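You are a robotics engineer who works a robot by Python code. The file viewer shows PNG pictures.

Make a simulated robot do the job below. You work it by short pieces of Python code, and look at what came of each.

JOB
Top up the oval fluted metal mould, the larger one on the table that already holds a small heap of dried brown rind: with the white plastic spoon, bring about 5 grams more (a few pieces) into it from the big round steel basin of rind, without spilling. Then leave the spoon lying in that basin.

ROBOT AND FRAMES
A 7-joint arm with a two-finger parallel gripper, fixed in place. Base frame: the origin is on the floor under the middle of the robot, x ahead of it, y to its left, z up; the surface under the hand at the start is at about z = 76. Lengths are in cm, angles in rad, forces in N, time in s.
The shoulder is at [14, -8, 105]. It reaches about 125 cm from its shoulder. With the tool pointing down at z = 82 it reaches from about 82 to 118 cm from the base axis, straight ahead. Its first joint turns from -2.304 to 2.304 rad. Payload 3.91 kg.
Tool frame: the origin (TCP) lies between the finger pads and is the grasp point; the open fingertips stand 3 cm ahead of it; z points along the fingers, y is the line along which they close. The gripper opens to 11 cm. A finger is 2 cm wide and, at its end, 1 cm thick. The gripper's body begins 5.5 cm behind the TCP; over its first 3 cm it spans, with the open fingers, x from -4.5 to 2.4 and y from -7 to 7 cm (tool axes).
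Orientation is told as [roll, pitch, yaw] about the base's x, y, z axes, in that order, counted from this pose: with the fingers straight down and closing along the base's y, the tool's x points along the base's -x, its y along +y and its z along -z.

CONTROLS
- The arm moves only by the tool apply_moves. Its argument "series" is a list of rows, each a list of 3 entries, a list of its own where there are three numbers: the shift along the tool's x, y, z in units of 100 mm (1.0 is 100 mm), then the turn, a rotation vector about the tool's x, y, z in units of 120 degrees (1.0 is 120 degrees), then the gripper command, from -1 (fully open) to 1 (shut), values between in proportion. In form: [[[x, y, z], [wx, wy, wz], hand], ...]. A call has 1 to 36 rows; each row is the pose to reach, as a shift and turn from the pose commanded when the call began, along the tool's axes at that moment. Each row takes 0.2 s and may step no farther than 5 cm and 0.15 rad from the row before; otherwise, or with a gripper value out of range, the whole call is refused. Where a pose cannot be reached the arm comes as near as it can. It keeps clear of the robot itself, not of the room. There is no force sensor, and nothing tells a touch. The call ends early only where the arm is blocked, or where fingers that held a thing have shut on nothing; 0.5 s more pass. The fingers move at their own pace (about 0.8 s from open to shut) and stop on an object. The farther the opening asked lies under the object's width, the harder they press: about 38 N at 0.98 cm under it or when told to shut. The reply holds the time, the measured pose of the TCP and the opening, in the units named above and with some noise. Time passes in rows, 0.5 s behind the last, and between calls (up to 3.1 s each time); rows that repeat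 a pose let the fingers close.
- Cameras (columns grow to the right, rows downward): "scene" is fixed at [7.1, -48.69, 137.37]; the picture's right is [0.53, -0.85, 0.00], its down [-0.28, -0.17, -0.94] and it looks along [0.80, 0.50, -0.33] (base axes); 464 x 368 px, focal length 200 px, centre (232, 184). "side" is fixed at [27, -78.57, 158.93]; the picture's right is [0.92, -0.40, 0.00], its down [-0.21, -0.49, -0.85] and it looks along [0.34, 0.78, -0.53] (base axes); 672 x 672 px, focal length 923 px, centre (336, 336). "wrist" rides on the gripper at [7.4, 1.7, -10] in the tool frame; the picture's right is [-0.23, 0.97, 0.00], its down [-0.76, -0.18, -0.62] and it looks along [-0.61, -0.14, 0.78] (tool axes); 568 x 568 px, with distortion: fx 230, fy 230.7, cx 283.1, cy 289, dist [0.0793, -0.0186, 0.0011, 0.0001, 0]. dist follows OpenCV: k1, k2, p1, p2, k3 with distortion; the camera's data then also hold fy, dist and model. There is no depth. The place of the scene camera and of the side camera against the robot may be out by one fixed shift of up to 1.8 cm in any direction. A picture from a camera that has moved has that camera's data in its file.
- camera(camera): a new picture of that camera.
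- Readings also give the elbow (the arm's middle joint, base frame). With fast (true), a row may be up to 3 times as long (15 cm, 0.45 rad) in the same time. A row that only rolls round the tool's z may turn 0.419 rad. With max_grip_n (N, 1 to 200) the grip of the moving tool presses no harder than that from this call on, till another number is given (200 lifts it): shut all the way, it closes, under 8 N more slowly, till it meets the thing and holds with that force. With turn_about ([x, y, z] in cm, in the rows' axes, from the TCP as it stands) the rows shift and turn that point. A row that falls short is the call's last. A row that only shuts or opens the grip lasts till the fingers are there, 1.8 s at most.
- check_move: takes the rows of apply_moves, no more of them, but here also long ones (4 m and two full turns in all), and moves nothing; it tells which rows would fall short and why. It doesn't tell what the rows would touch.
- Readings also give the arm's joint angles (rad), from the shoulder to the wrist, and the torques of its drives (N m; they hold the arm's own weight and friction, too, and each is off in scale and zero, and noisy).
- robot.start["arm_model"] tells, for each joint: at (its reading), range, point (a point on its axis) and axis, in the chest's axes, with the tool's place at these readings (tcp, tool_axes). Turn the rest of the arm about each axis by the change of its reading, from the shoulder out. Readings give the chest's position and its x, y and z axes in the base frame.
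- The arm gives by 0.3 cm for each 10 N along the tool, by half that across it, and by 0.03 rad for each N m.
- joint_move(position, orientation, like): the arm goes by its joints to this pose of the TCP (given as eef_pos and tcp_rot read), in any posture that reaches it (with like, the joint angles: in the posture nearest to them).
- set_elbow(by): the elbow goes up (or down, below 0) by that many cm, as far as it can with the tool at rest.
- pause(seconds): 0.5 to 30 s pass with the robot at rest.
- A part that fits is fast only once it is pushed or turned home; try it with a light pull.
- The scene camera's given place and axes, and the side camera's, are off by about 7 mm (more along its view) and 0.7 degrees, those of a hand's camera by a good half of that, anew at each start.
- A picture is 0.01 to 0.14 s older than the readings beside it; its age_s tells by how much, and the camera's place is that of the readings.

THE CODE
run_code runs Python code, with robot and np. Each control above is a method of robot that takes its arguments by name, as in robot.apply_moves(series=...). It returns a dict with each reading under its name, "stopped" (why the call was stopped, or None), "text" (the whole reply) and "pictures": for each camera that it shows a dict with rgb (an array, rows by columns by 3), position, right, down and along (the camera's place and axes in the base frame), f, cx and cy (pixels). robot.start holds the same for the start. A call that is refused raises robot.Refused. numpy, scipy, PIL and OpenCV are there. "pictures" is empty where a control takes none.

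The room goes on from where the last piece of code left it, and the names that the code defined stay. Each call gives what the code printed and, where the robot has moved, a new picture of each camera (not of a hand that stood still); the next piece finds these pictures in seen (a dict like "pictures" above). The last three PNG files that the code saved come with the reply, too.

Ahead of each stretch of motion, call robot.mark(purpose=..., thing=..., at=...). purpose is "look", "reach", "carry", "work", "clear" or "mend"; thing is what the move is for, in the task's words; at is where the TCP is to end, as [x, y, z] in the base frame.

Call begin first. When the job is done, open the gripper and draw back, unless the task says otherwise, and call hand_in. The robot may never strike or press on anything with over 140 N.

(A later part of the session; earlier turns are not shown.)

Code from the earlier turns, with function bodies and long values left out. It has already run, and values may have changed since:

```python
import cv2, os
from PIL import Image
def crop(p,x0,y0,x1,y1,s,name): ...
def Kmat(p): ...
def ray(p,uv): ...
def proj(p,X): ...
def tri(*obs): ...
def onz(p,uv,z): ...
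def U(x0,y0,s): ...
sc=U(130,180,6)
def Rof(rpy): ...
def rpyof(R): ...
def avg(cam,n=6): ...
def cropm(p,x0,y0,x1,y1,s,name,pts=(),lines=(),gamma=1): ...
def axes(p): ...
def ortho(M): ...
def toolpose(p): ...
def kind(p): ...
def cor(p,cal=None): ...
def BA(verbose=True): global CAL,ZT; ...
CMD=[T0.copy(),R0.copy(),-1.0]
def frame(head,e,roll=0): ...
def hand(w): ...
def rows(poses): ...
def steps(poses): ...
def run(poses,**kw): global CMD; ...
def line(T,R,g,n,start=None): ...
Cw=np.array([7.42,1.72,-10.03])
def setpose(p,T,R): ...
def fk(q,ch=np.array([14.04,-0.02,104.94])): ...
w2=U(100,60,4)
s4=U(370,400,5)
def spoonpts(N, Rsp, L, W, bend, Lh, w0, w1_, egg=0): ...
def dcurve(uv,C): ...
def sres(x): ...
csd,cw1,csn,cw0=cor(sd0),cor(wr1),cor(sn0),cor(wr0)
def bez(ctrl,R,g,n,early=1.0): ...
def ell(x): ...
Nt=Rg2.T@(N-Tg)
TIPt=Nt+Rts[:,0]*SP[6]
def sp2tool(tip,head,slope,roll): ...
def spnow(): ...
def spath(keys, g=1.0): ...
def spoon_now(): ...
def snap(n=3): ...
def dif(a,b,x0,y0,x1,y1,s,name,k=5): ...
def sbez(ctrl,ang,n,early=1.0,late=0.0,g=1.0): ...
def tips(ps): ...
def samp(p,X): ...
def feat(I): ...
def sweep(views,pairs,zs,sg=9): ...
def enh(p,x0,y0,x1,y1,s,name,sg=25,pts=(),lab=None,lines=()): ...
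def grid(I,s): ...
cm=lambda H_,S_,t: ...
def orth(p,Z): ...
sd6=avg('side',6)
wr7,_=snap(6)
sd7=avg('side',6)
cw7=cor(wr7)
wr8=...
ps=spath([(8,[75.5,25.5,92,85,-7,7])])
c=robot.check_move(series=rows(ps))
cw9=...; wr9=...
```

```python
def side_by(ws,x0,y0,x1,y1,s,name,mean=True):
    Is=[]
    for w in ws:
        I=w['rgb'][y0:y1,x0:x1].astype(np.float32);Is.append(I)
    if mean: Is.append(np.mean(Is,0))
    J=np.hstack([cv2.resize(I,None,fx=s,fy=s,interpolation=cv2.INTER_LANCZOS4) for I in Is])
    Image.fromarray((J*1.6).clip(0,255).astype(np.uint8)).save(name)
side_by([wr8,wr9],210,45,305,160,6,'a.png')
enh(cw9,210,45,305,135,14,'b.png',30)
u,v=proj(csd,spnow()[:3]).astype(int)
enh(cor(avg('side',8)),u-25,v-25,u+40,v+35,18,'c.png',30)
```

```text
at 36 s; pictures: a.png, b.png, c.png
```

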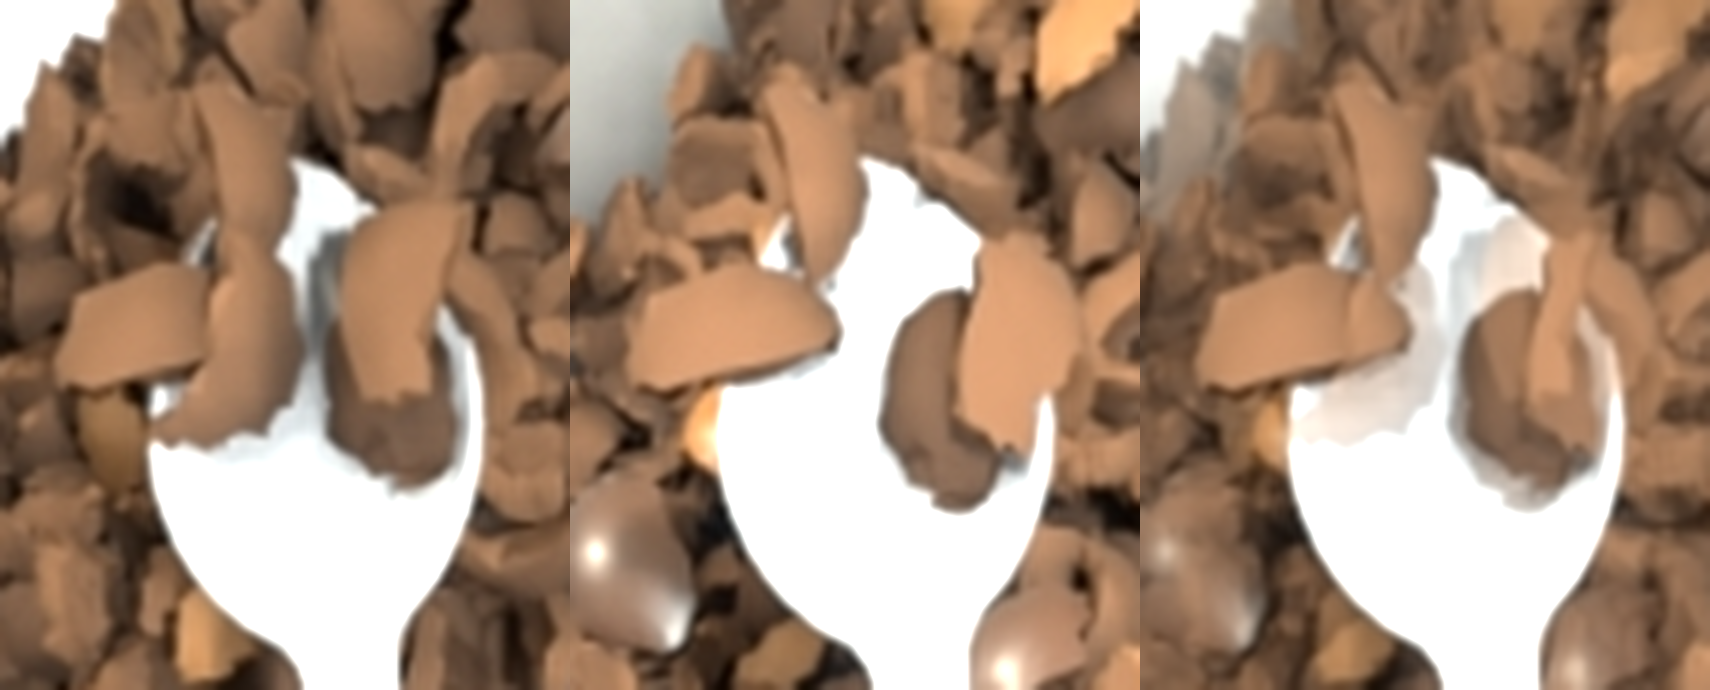

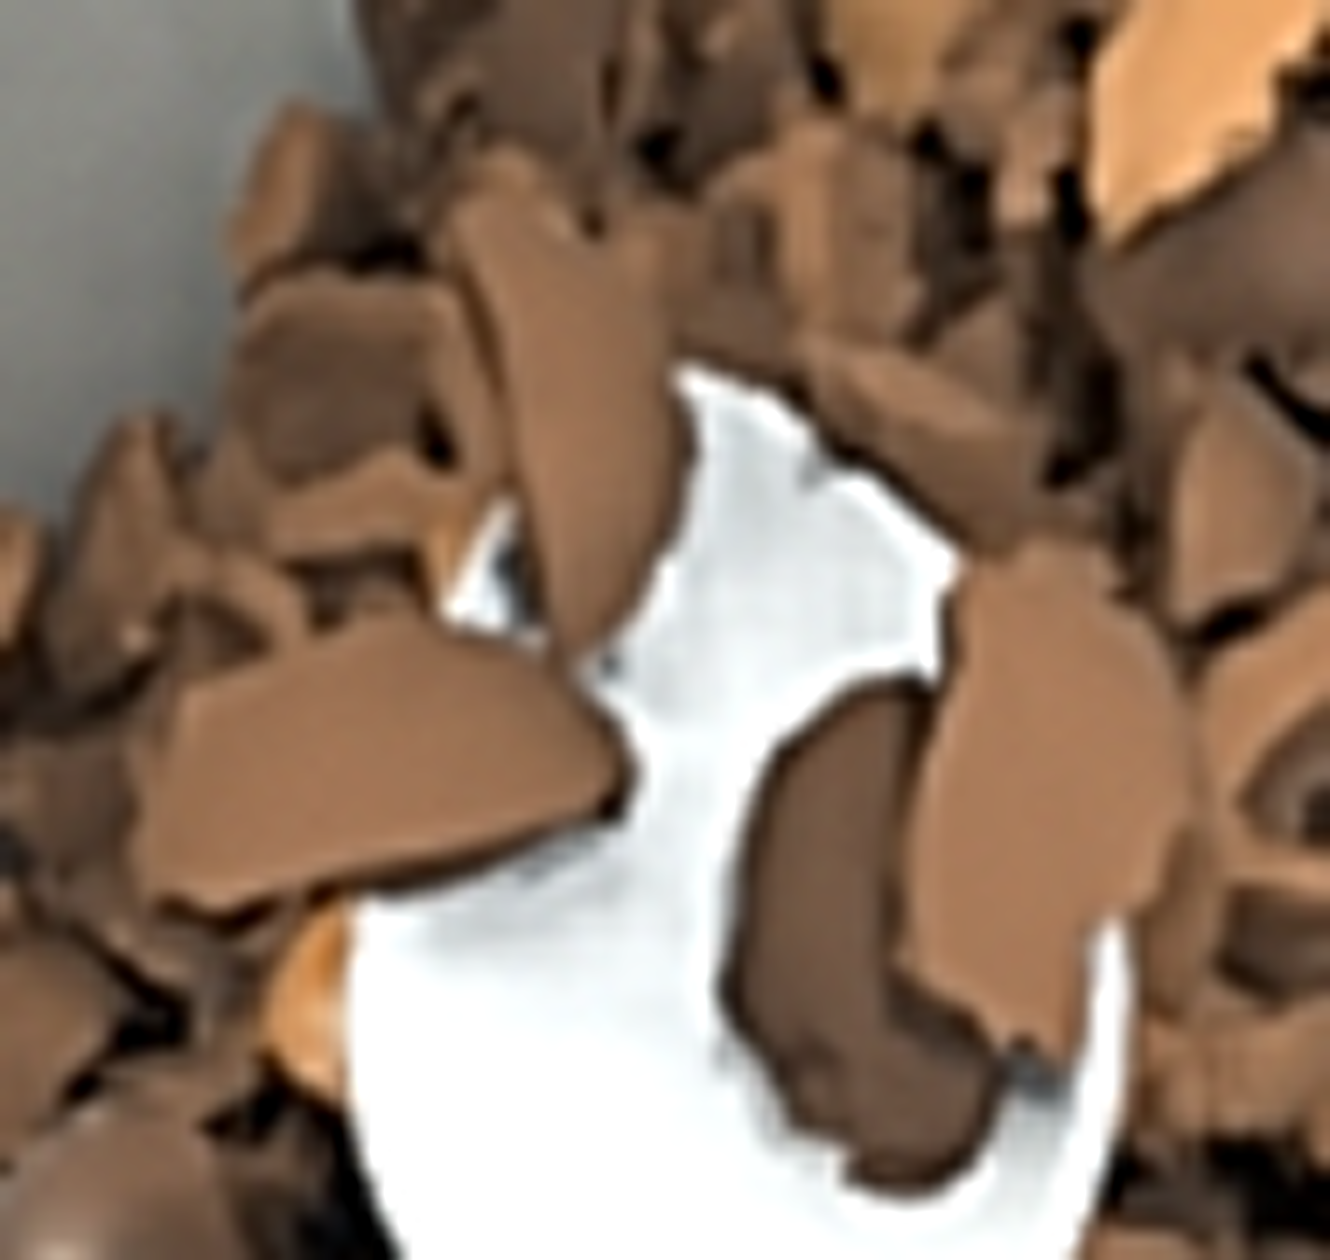

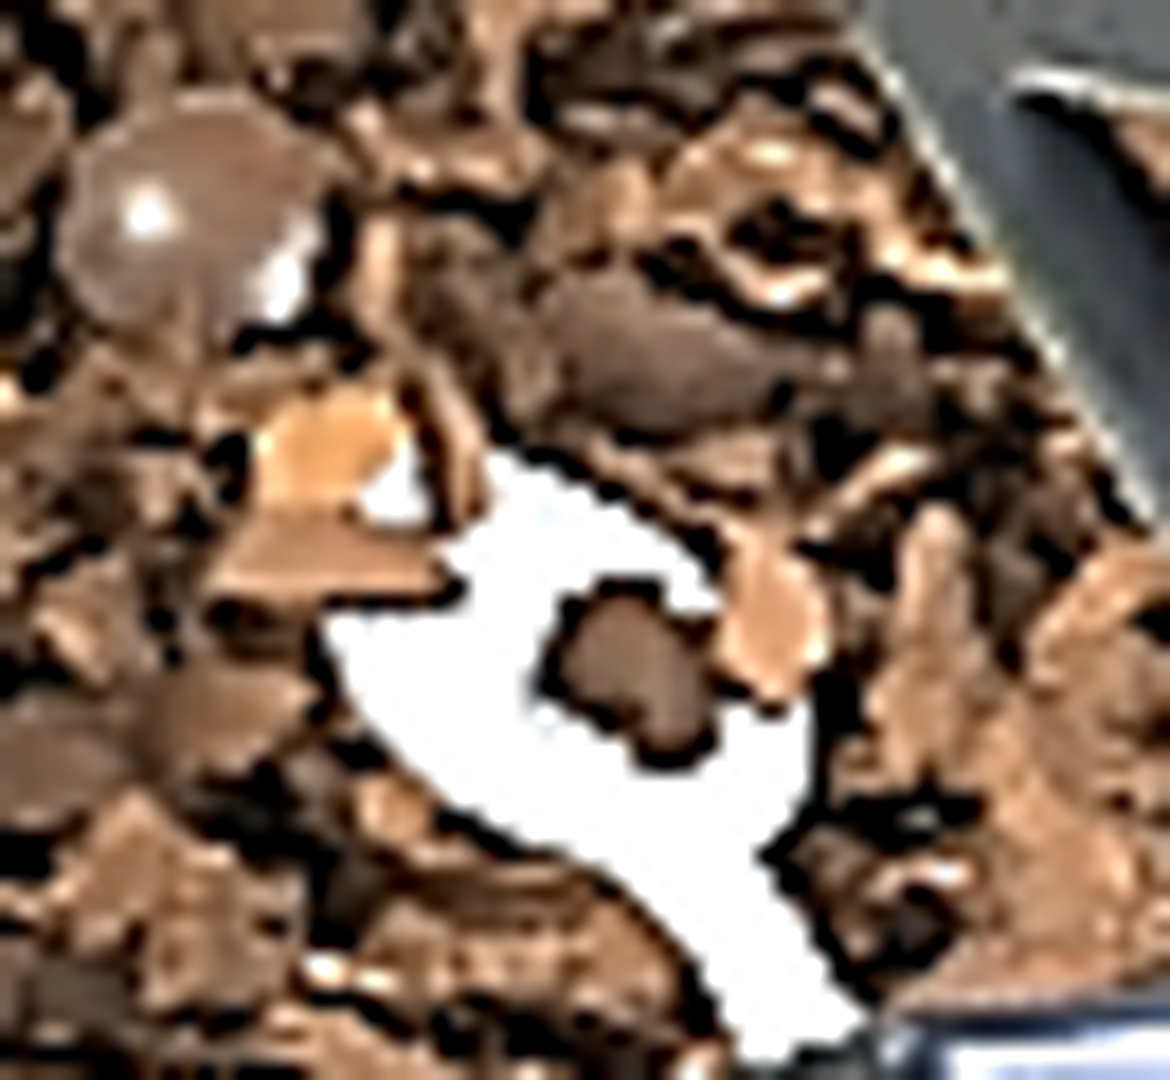

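```python
wr9b,sd9b=snap(8)
side_by([wr9,wr9b],210,45,305,160,8,'a.png',False)
dif(wr9,wr9b,160,0,568,260,3,'b.png',6)
```

```text
at 39 s; pictures: a.png, b.png
```

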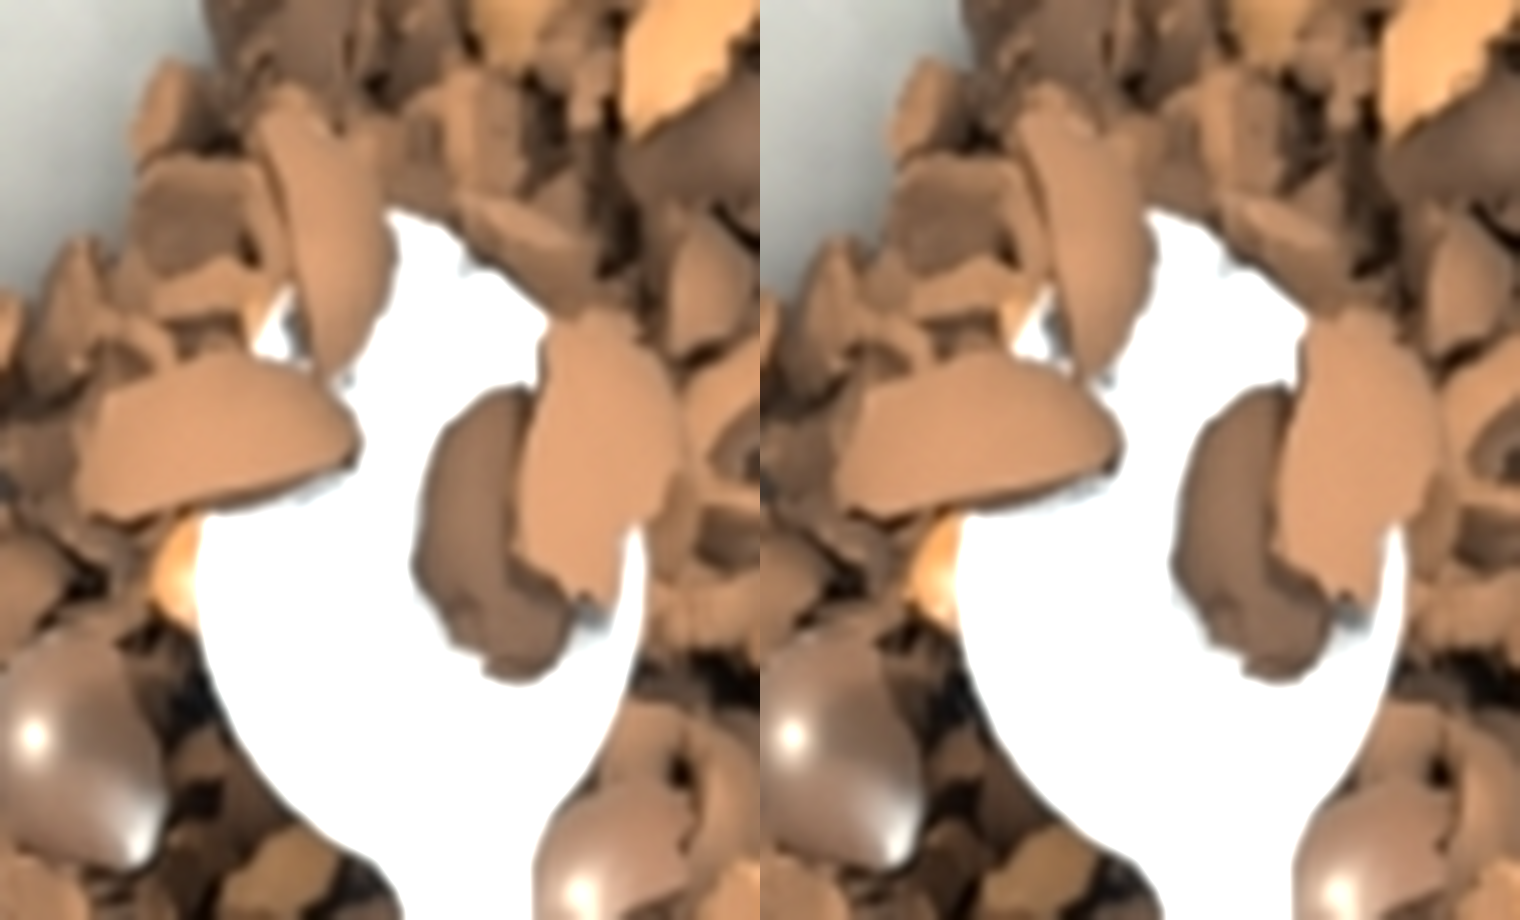

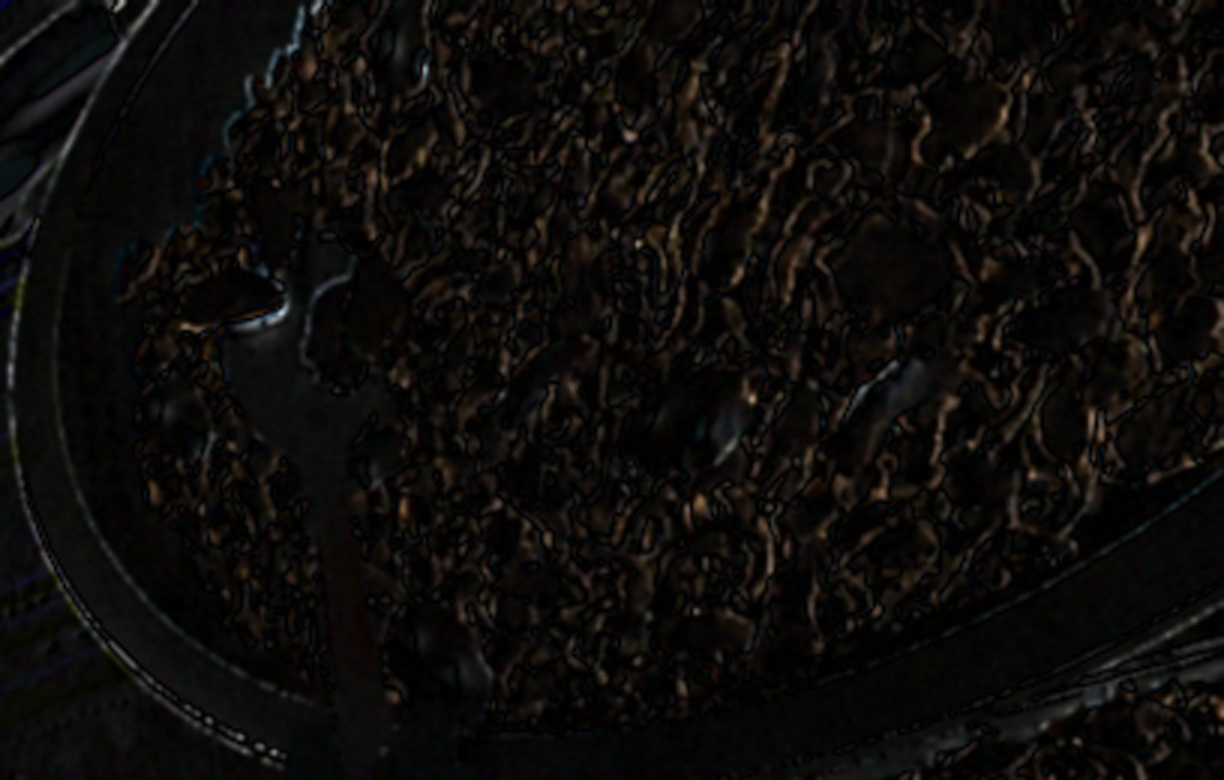

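```python
T,R=CMD[0].copy(),CMD[1].copy();dv=np.array([.4,.45,0])
ps=[(T+dv*a,R,1.0) for a in (.7,-1,1,-1,.6,0)]
robot.mark(purpose='work',thing='settle the spoonful of rind over the basin',at=T.tolist())
r10=run(ps);wr10,sd10=snap(8)
side_by([wr9b,wr10],210,45,305,160,8,'a.png',False)
u,v=proj(csd,spnow()[:3]).astype(int)
cropm(cor(sd10),u-50,v-40,u+60,v+50,10,'b.png',gamma=.7)
```

```text
t: 41.2
eef_pos: [74.55, 12.13, 91.39]
tcp_rot: [-0.201, 0.932, -1.803]
width: 1.1
joint angles: [-0.361, 0.656, -0.37, 2.07, 1.424, 1.192, 0.646]
joint torques: [1.87, -40.59, -0.01, -11.18, 0.18, 0.93, 0.24]
elbow: [48.49, 3.28, 145.26]
joints allow a turn about the tool's z of: [2.269, -3.665]
chest position: [14.05, -0.02, 104.94]
chest axes: [[1.0, 0.0, -0.0001], [0.0, 1.0, 0.0], [0.0001, 0.0, 1.0]]
stopped None cmd [74.43 11.97 91.25] err [0.12 0.16 0.14] [-0.1  -0.1   0.14]
at 41 s; pictures: scene, wrist, side, a.png, b.png
```

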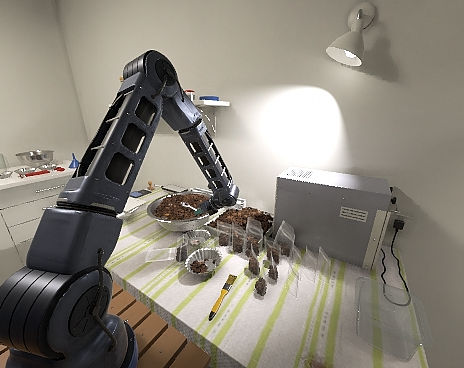

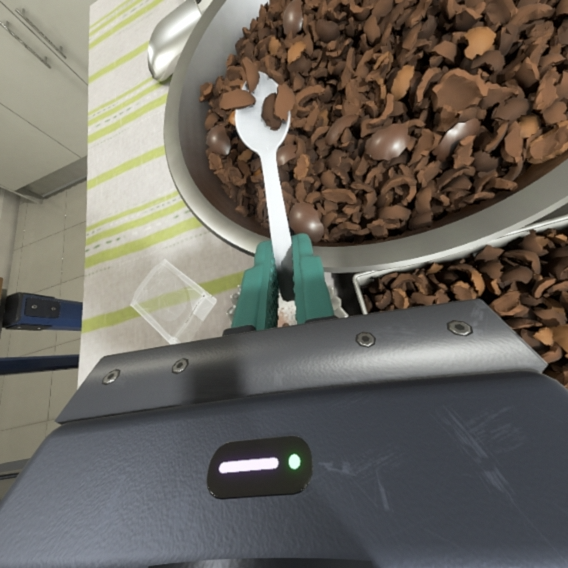

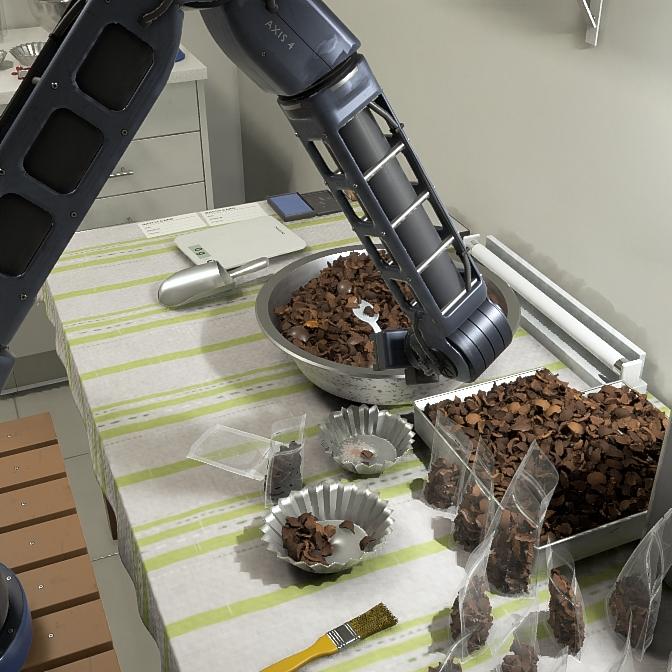

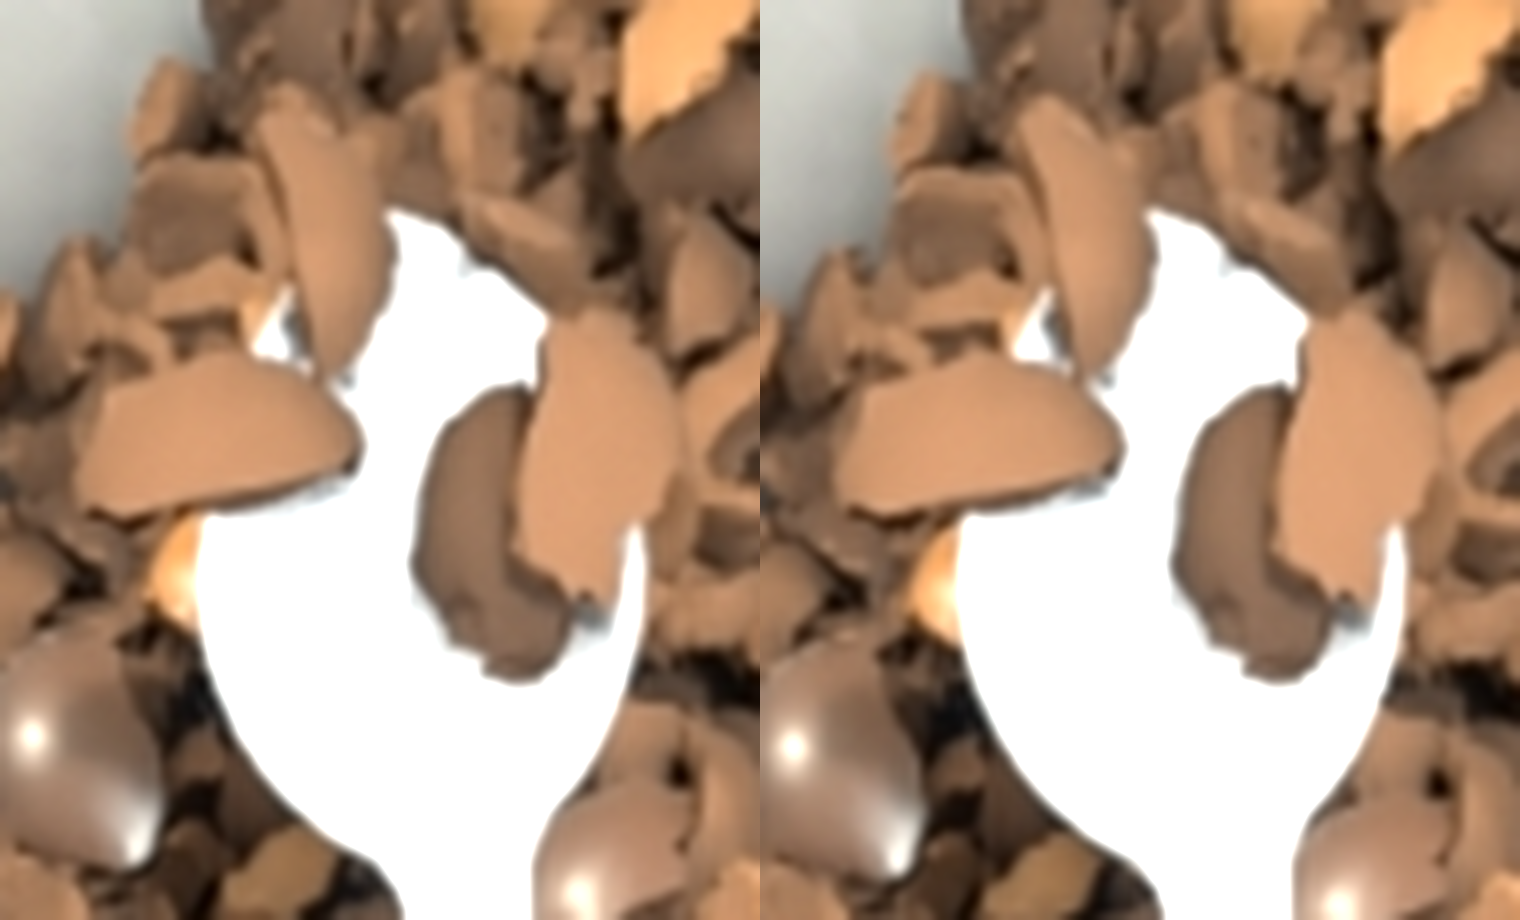

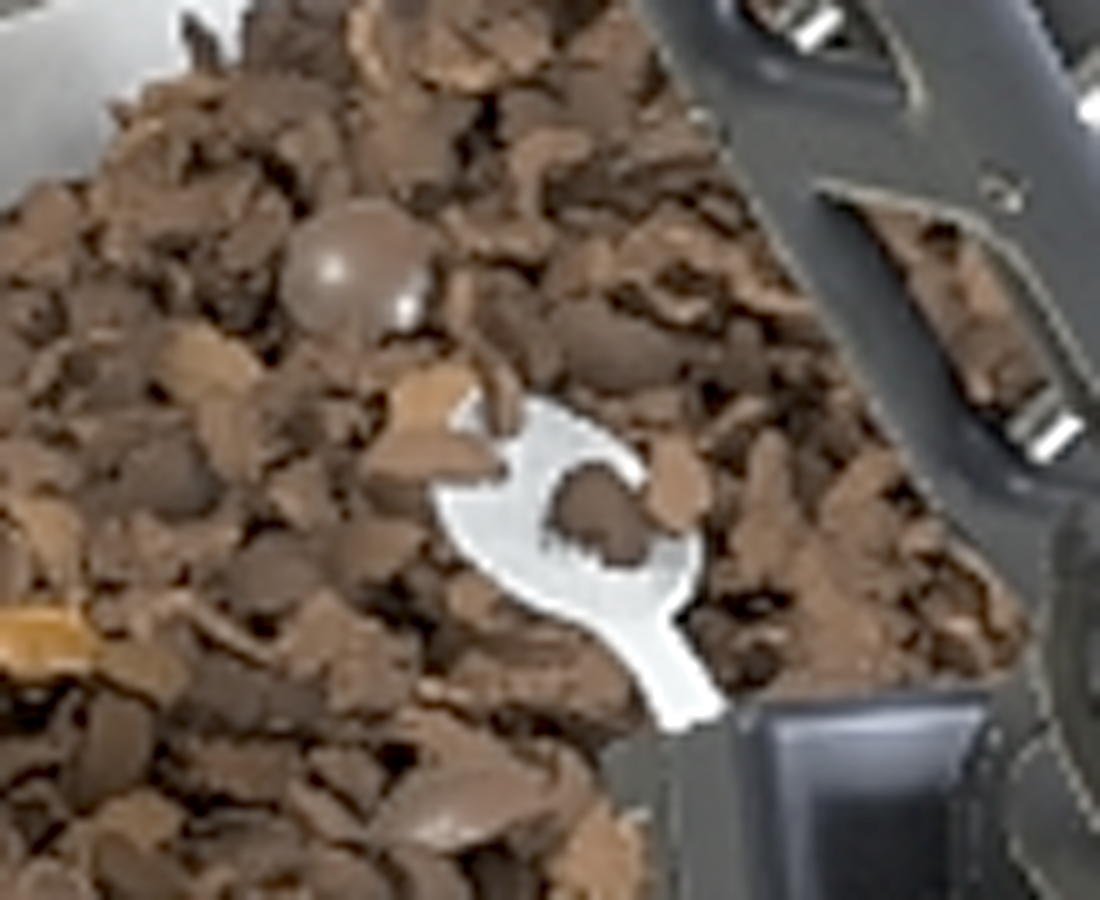

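```python
ps=sbez([[67,12,93],[60.6,-0.6,92],[60.6,-0.8,84.8]],[72,-7,7],26,.75);print(steps(ps))
obst=np.array([(76.4,3.1,87.7),(77.5,-3.5,87.5),(78.1,-4.4,88.4),(76,-12,88),(81.4,-10.7,91.3),(78,-21,91),(72.5,-17.3,86.2),(67,-19,86.6),(64.3,-23.8,86.6),(64,-26,86),(58,-31,86),(54.8,6.7,88.3),(59.9,8.8,87.9)])
def clear(ps):
    out=[]
    for t,r,g in ps:
        q=(obst-t)@r
        box=lambda lo,hi:np.linalg.norm(np.maximum(0,np.maximum(np.array(lo)-q,q-np.array(hi))),axis=1).min()
        out.append([box((-2.4,-6,-11),(2.4,6,-5.5)),box((-4.5,-2.5,-11),(0,2.5,-6.5)),box((-1.2,-2.6,-5.5),(1.2,2.6,3)),box((-4.5,-4.5,-16),(4.5,4.5,-11)),np.linalg.norm(q-[0,0,-20.5],axis=1).min()-7.5,np.linalg.norm(q-(Nt+TIPt)/2,axis=1).min()-3.5])
    return np.min(out,0)
print(clear(ps));print(np.abs(np.diff(np.vstack([spnow()[:3],spnow()[:3],tips(ps)]),2,axis=0)).max()/4,'m/s2')
c=robot.check_move(series=rows(ps));print(c['text'])
if 'every row' in c['text'] and clear(ps).min()>1.5:
    robot.mark(purpose='carry',thing='spoonful of rind to the larger oval fluted mould',at=ps[-1][0].tolist())
    r11=run(ps);wr11,sd11=snap(8)
    cropm(cor(wr11),130,20,400,290,5,'a.png',gamma=.8)
    cropm(cor(sd11),240,400,460,600,6,'b.png',gamma=.8)
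```

```text
(np.float64(2.3745173323870645), 0.018242478612794755)
[4.02 3.5  5.07 3.22 3.72 3.22]
0.0731513133450763 m/s2
every row is in reach
t: 49.8
eef_pos: [56.48, -13.64, 84.16]
tcp_rot: [-0.206, 0.935, -2.039]
width: 1.1
joint angles: [0.014, 0.738, -0.55, 2.41, 1.363, 1.314, 0.14]
joint torques: [1.8, -34.98, -0.86, -5.69, -0.12, 1.04, 0.14]
elbow: [53.36, -10.73, 142.28]
joints allow a turn about the tool's z of: [2.793, -3.142]
chest position: [14.04, -0.02, 104.94]
chest axes: [[1.0, 0.0, 0.0], [0.0, 1.0, 0.0], [0.0, 0.0, 1.0]]
stopped None cmd [ 56.51 -13.74  84.05] err [-0.03  0.1   0.11] [ 0.11 -0.   -0.15]
at 50 s; pictures: scene, wrist, side, a.png, b.png
```

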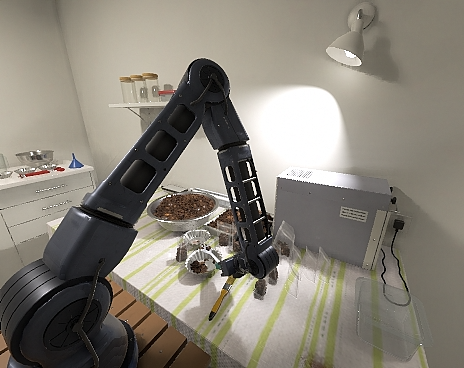

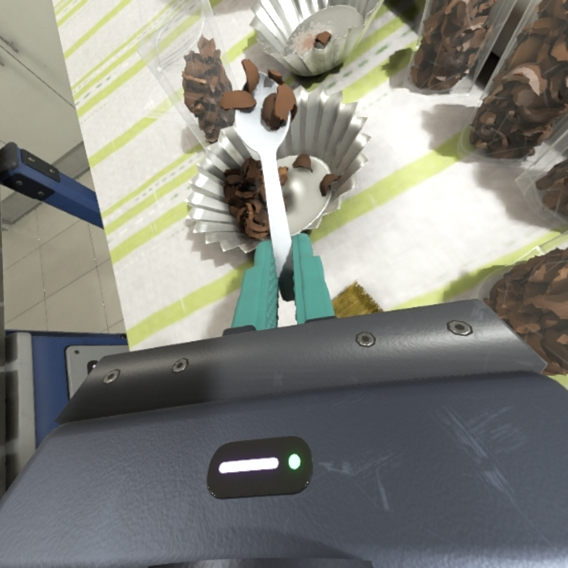

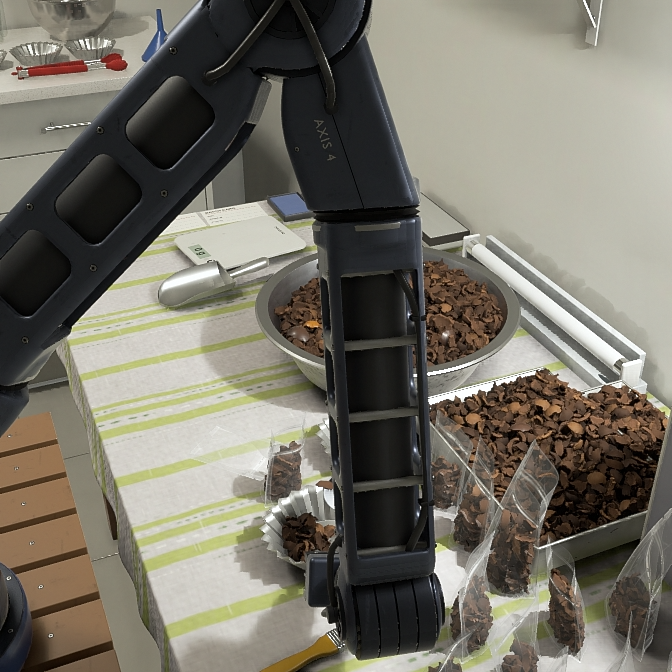

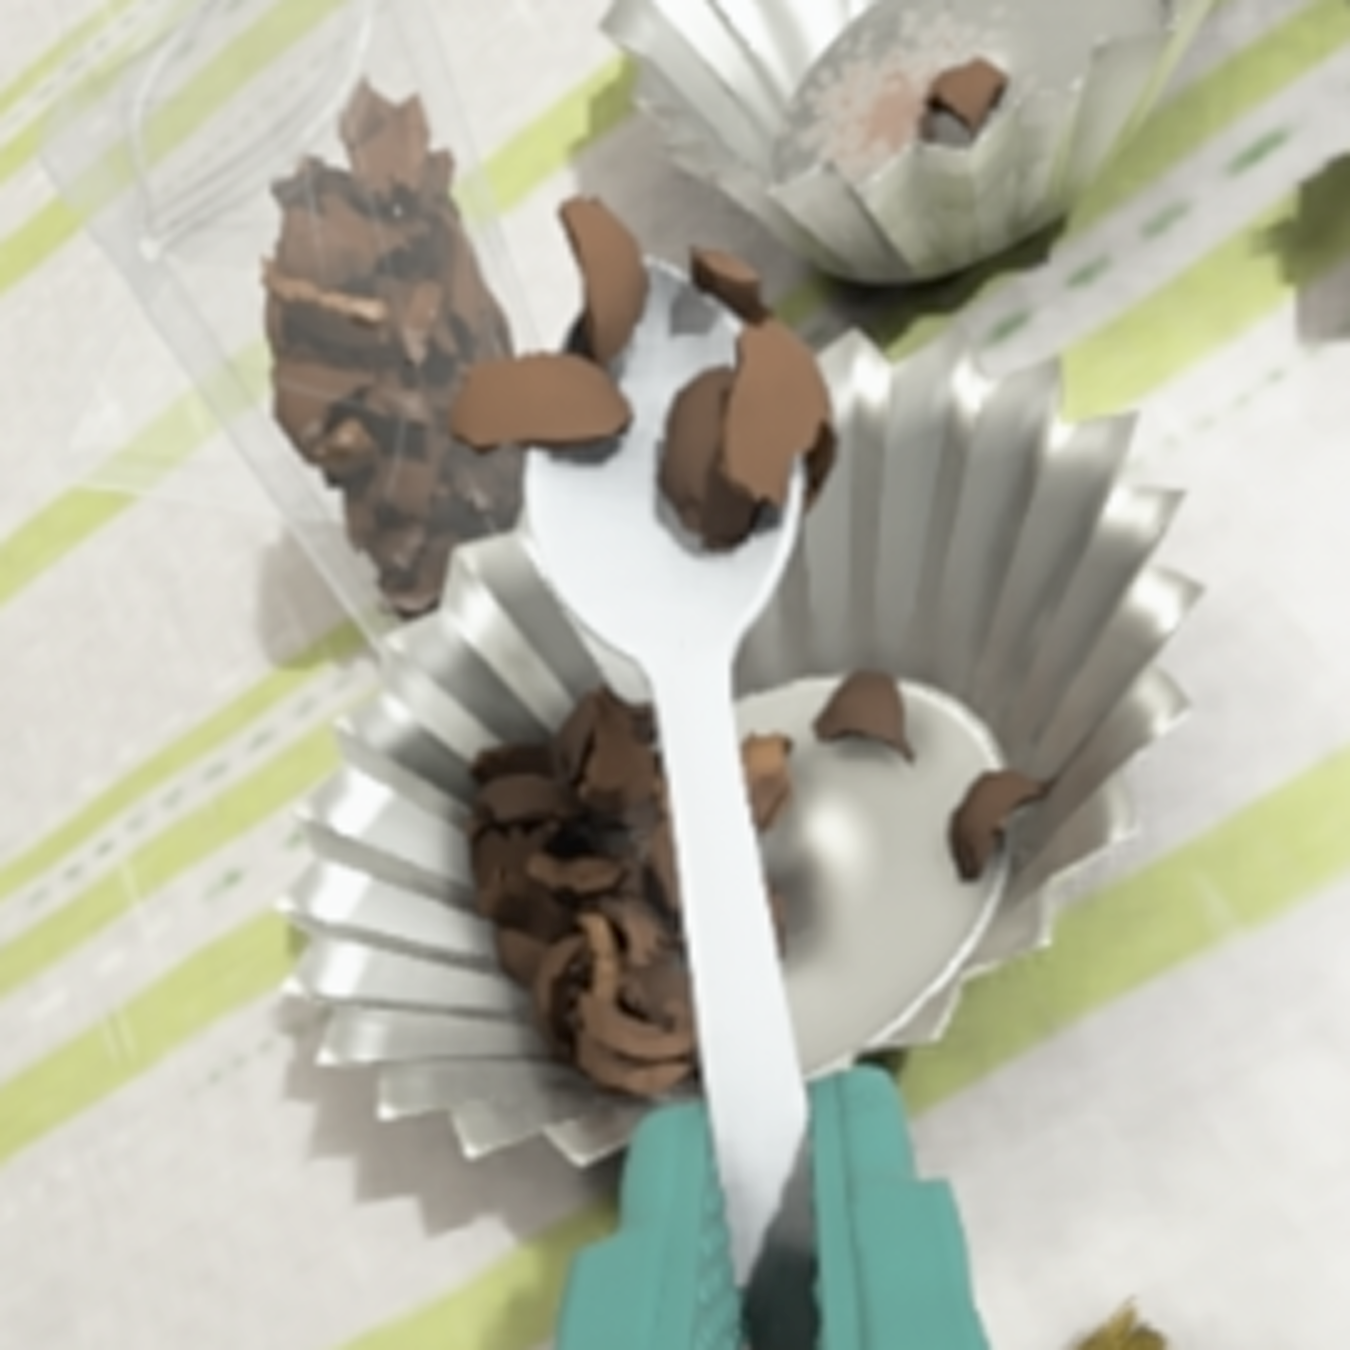

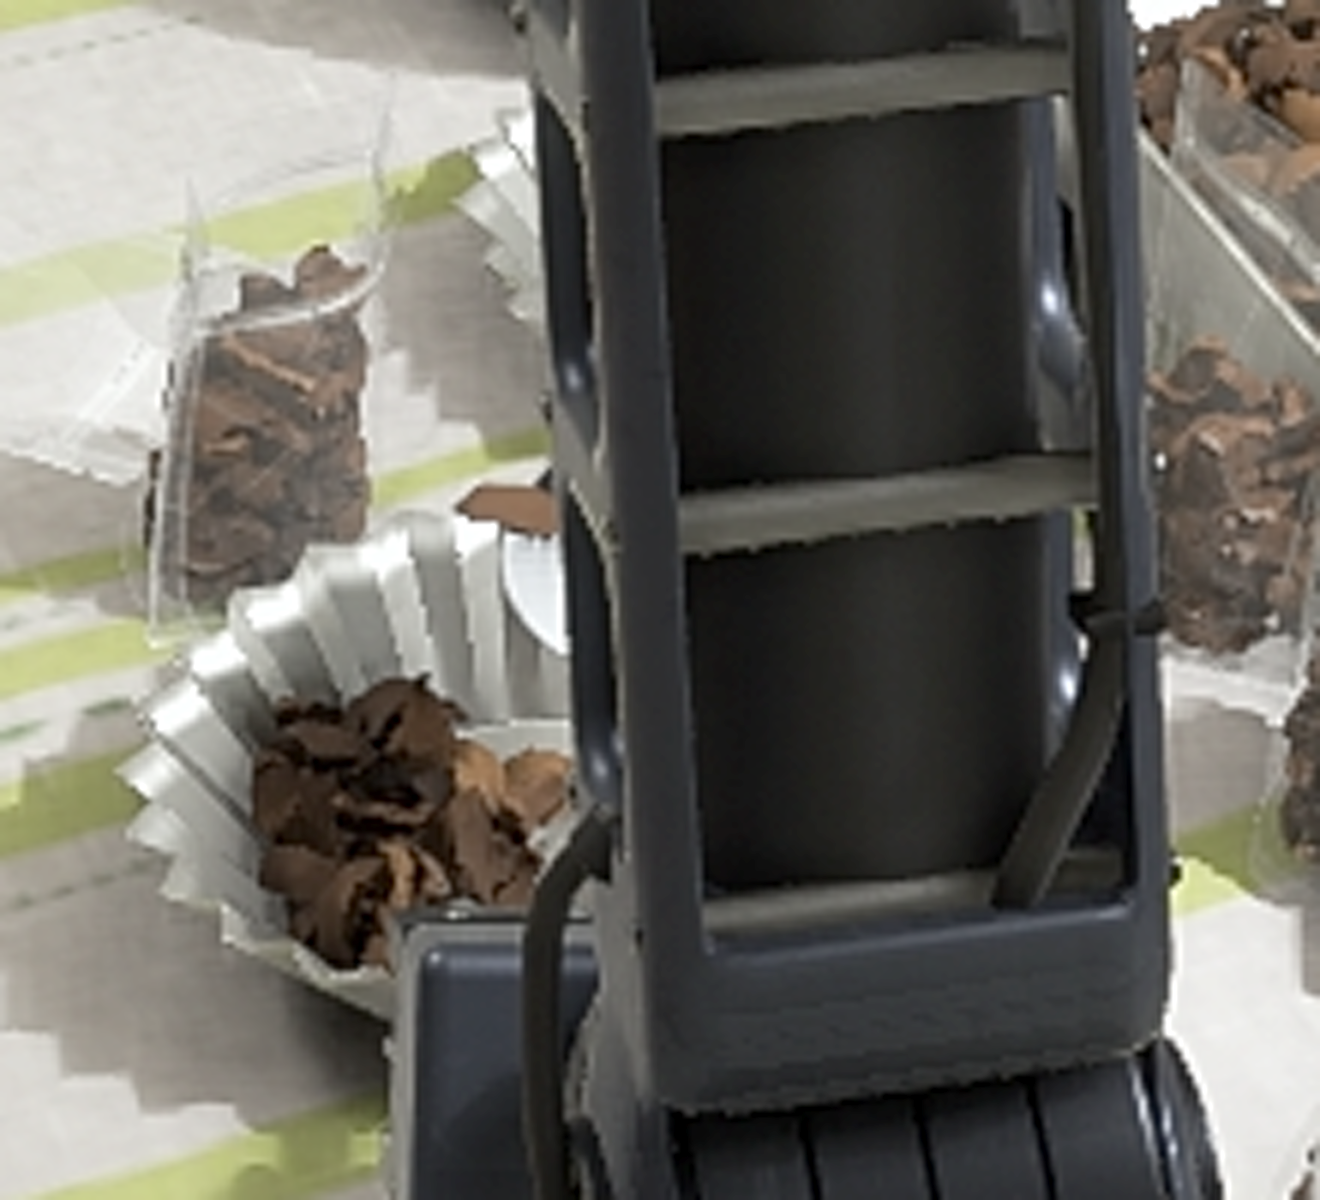

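```python
ps=spath([(6,[60.5,-1.8,81.2,76,12,7]),(5,[60.5,-2.8,79.7,82,36,5]),(8,[60.5,-3.6,79.7,88,66,0])]);print(steps(ps),clear(ps))
print(min((t+r@np.array([-1,0,2.8]))[2] for t,r,g in ps))
c=robot.check_move(series=rows(ps));print(c['text'])
if 'every row' in c['text'] and clear(ps).min()>1.5:
    robot.mark(purpose='work',thing='tip the rind into the larger oval fluted mould',at=ps[-1][0].tolist())
    r12=run(ps);wr12,sd12=snap(8)
    cropm(cor(wr12),130,0,400,240,5,'a.png',gamma=.8)
    cropm(cor(sd12),240,400,460,600,6,'b.png',gamma=.8)
```

```text
(np.float64(1.0960186193679204), 0.0943041870333092) [3.23 5.75 6.94 3.35 3.89 8.47]
81.50875223082355
every row is in reach
t: 57.1
eef_pos: [60.37, -8.2, 92.58]
tcp_rot: [-0.003, -0.328, -1.605]
width: 1.1
joint angles: [-1.143, 0.695, -1.213, 2.368, 0.588, 0.593, 1.115]
joint torques: [1.58, -27.89, -6.18, -10.39, -0.37, 0.05, 0.22]
elbow: [32.63, 22.7, 145.56]
joints allow a turn about the tool's z of: [2.443, -5.411]
chest position: [14.05, -0.02, 104.94]
chest axes: [[1.0, 0.0, -0.0001], [0.0, 1.0, 0.0], [0.0001, 0.0, 1.0]]
stopped None cmd [60.34 -8.27 92.47] err [0.03 0.07 0.11] [ 0.21  0.16 -0.02]
at 57 s; pictures: scene, wrist, side, a.png, b.png
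```

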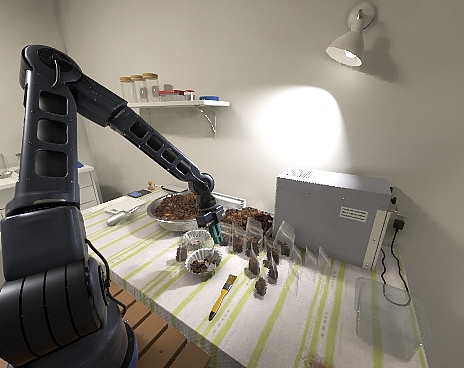

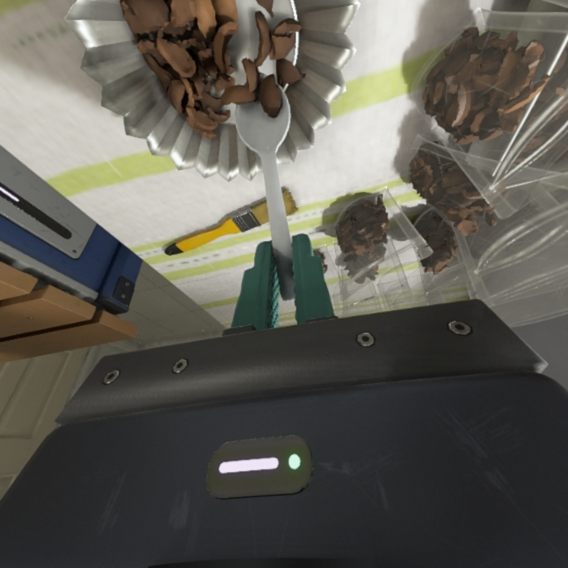

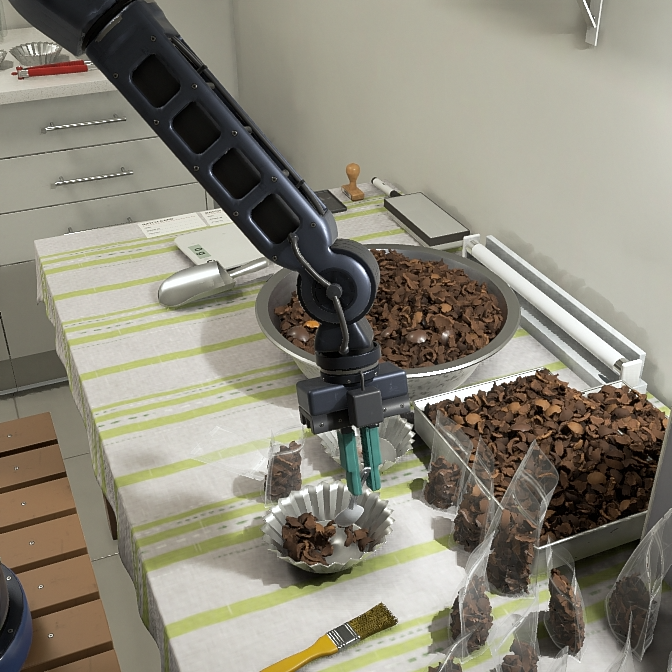

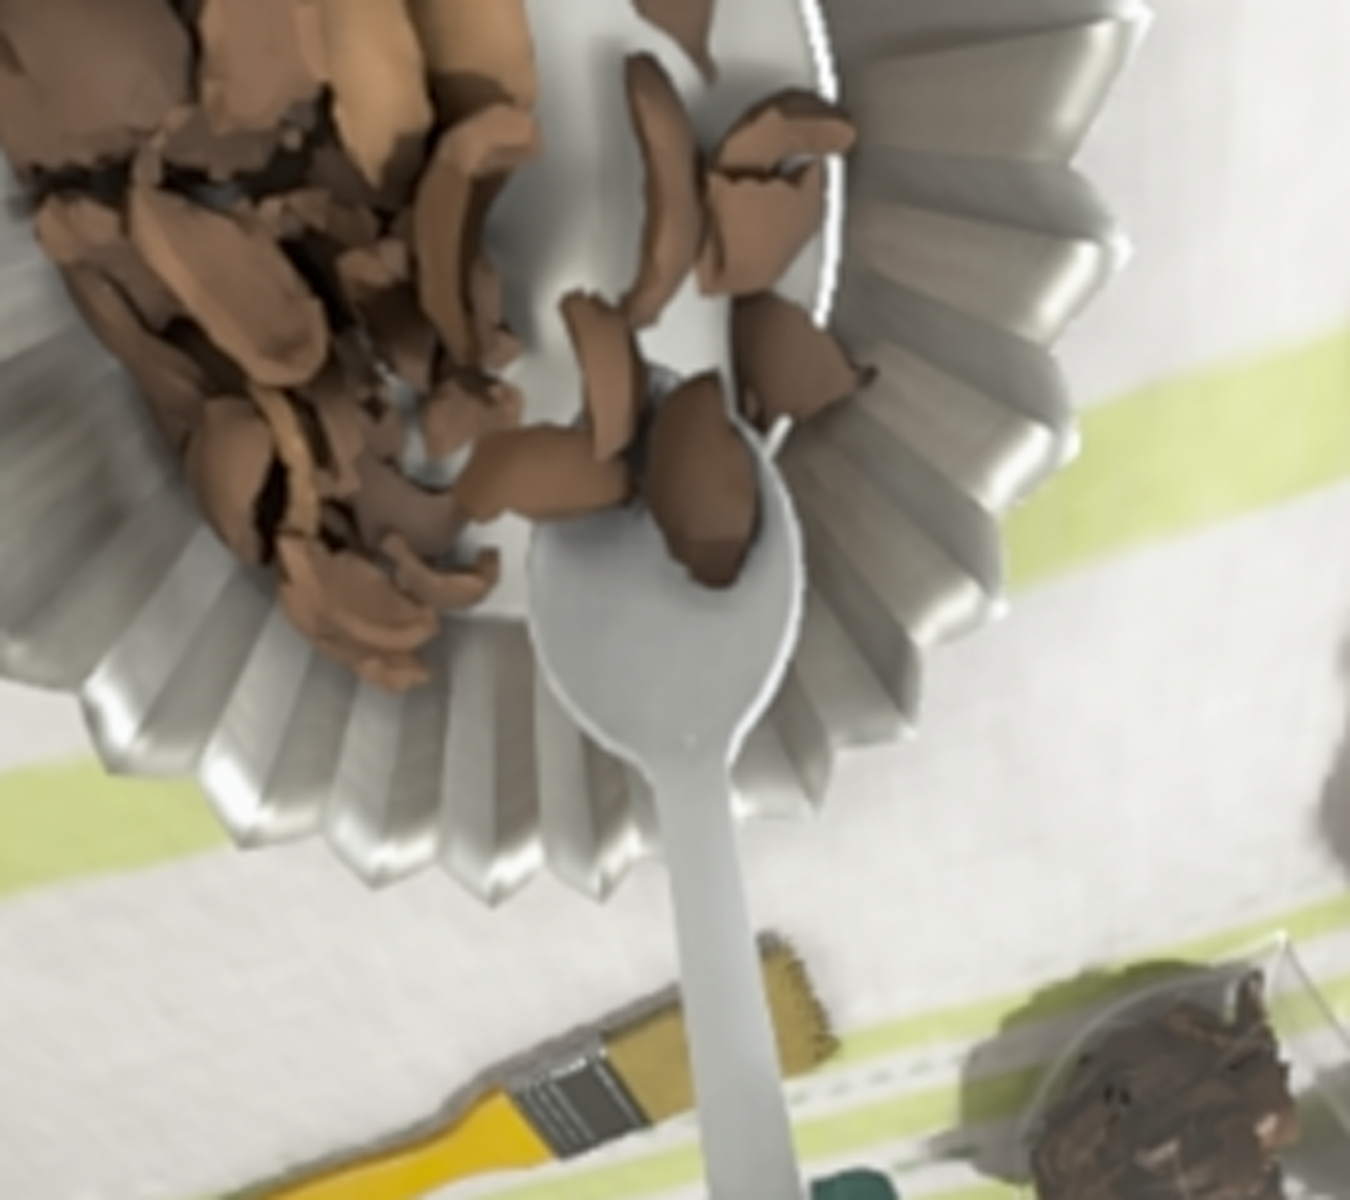

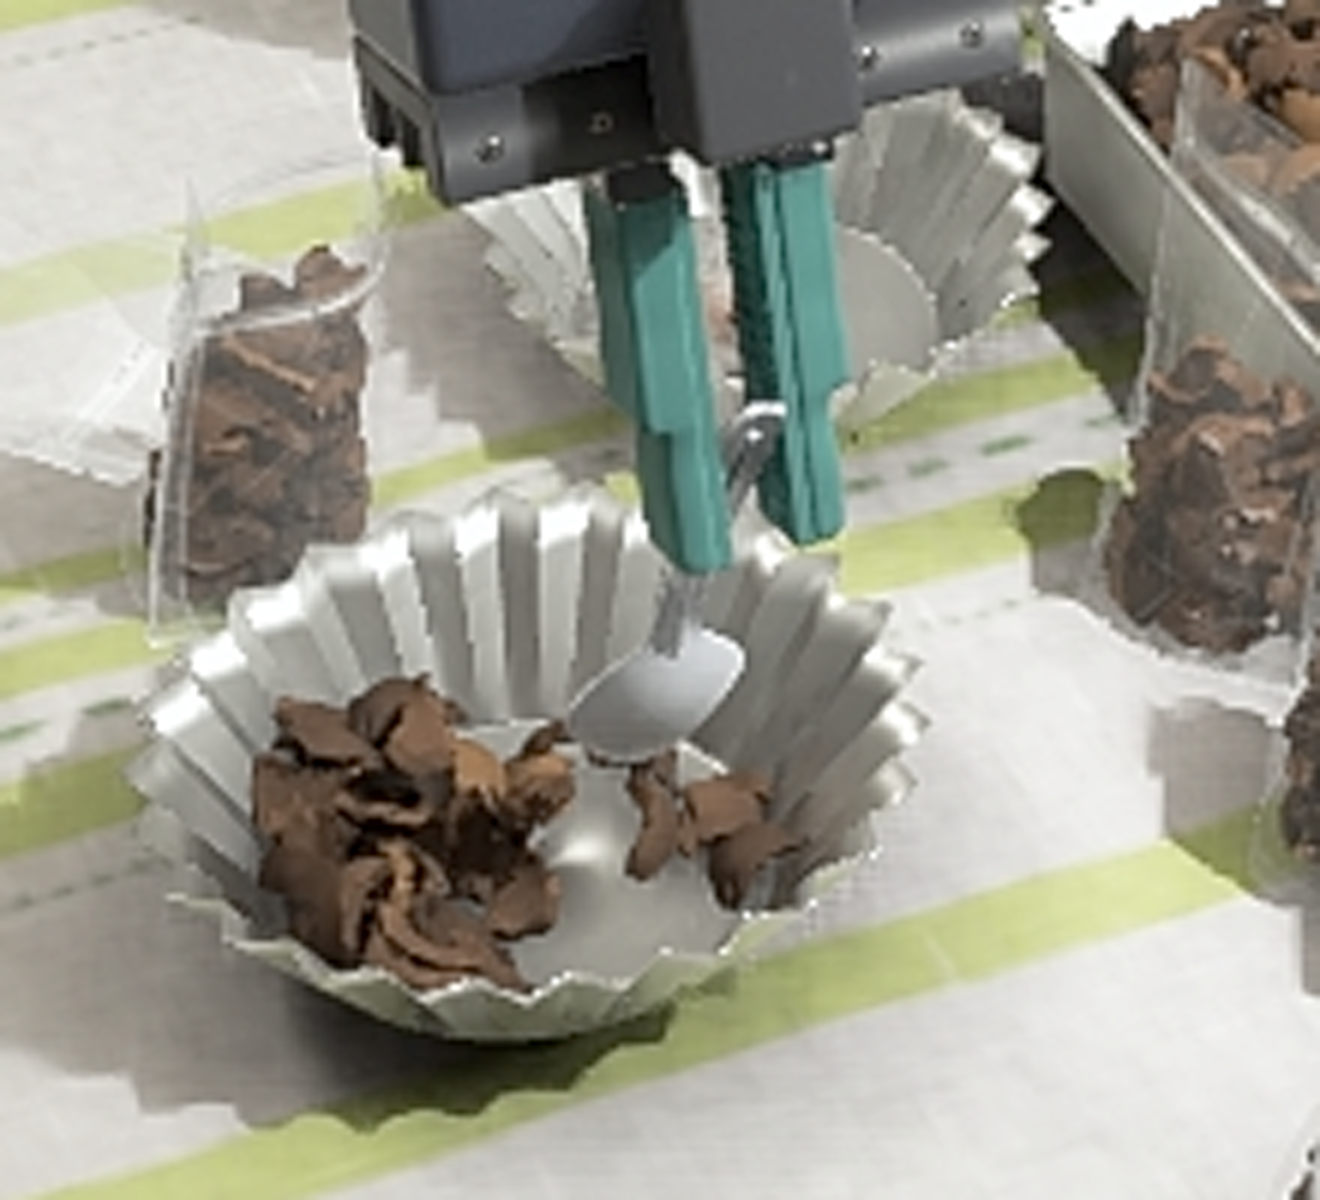

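```python
ps=spath([(8,[60.3,-4.2,79.9,82,93,0])]);print(steps(ps),clear(ps))
t,r,g=ps[-1];print('cam',t+r@Cw,np.linalg.norm(obst-(t+r@Cw),axis=1).min())
c=robot.check_move(series=rows(ps));print(c['text'])
if 'every row' in c['text'] and clear(ps).min()>1.5:
    robot.mark(purpose='work',thing='tip the rind into the larger oval fluted mould',at=ps[-1][0].tolist())
    r13=run(ps);wr13,sd13=snap(8)
    cropm(cor(wr13),130,0,400,240,5,'a.png',gamma=.8)
    cropm(cor(sd13),240,400,460,600,6,'b.png',gamma=.8)
```

```text
(np.float64(1.0738742661258398), 0.08862568457884201) [ 7.77 11.23  9.38  9.9  12.68  9.86]
cam [63.95  9.42 95.03] 8.221151362204928
every row is in reach
t: 59.3
eef_pos: [60.58, -2.63, 93.43]
tcp_rot: [-0.005, -0.804, -1.71]
width: 1.1
joint angles: [-1.414, 1.129, -1.367, 2.257, 0.424, 0.853, 1.487]
joint torques: [2.55, -36.03, -11.38, -6.72, -0.83, 0.11, 0.24]
elbow: [25.87, 39.64, 127.22]
joints allow a turn about the tool's z of: [2.094, -5.76]
chest position: [14.04, -0.02, 104.94]
chest axes: [[1.0, 0.0, -0.0001], [0.0, 1.0, 0.0], [0.0001, 0.0, 1.0]]
stopped None cmd [60.53 -2.59 93.4 ] err [ 0.05 -0.04  0.03] [-0.04  0.21 -0.18]
at 59 s; pictures: scene, wrist, side, a.png, b.png
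```

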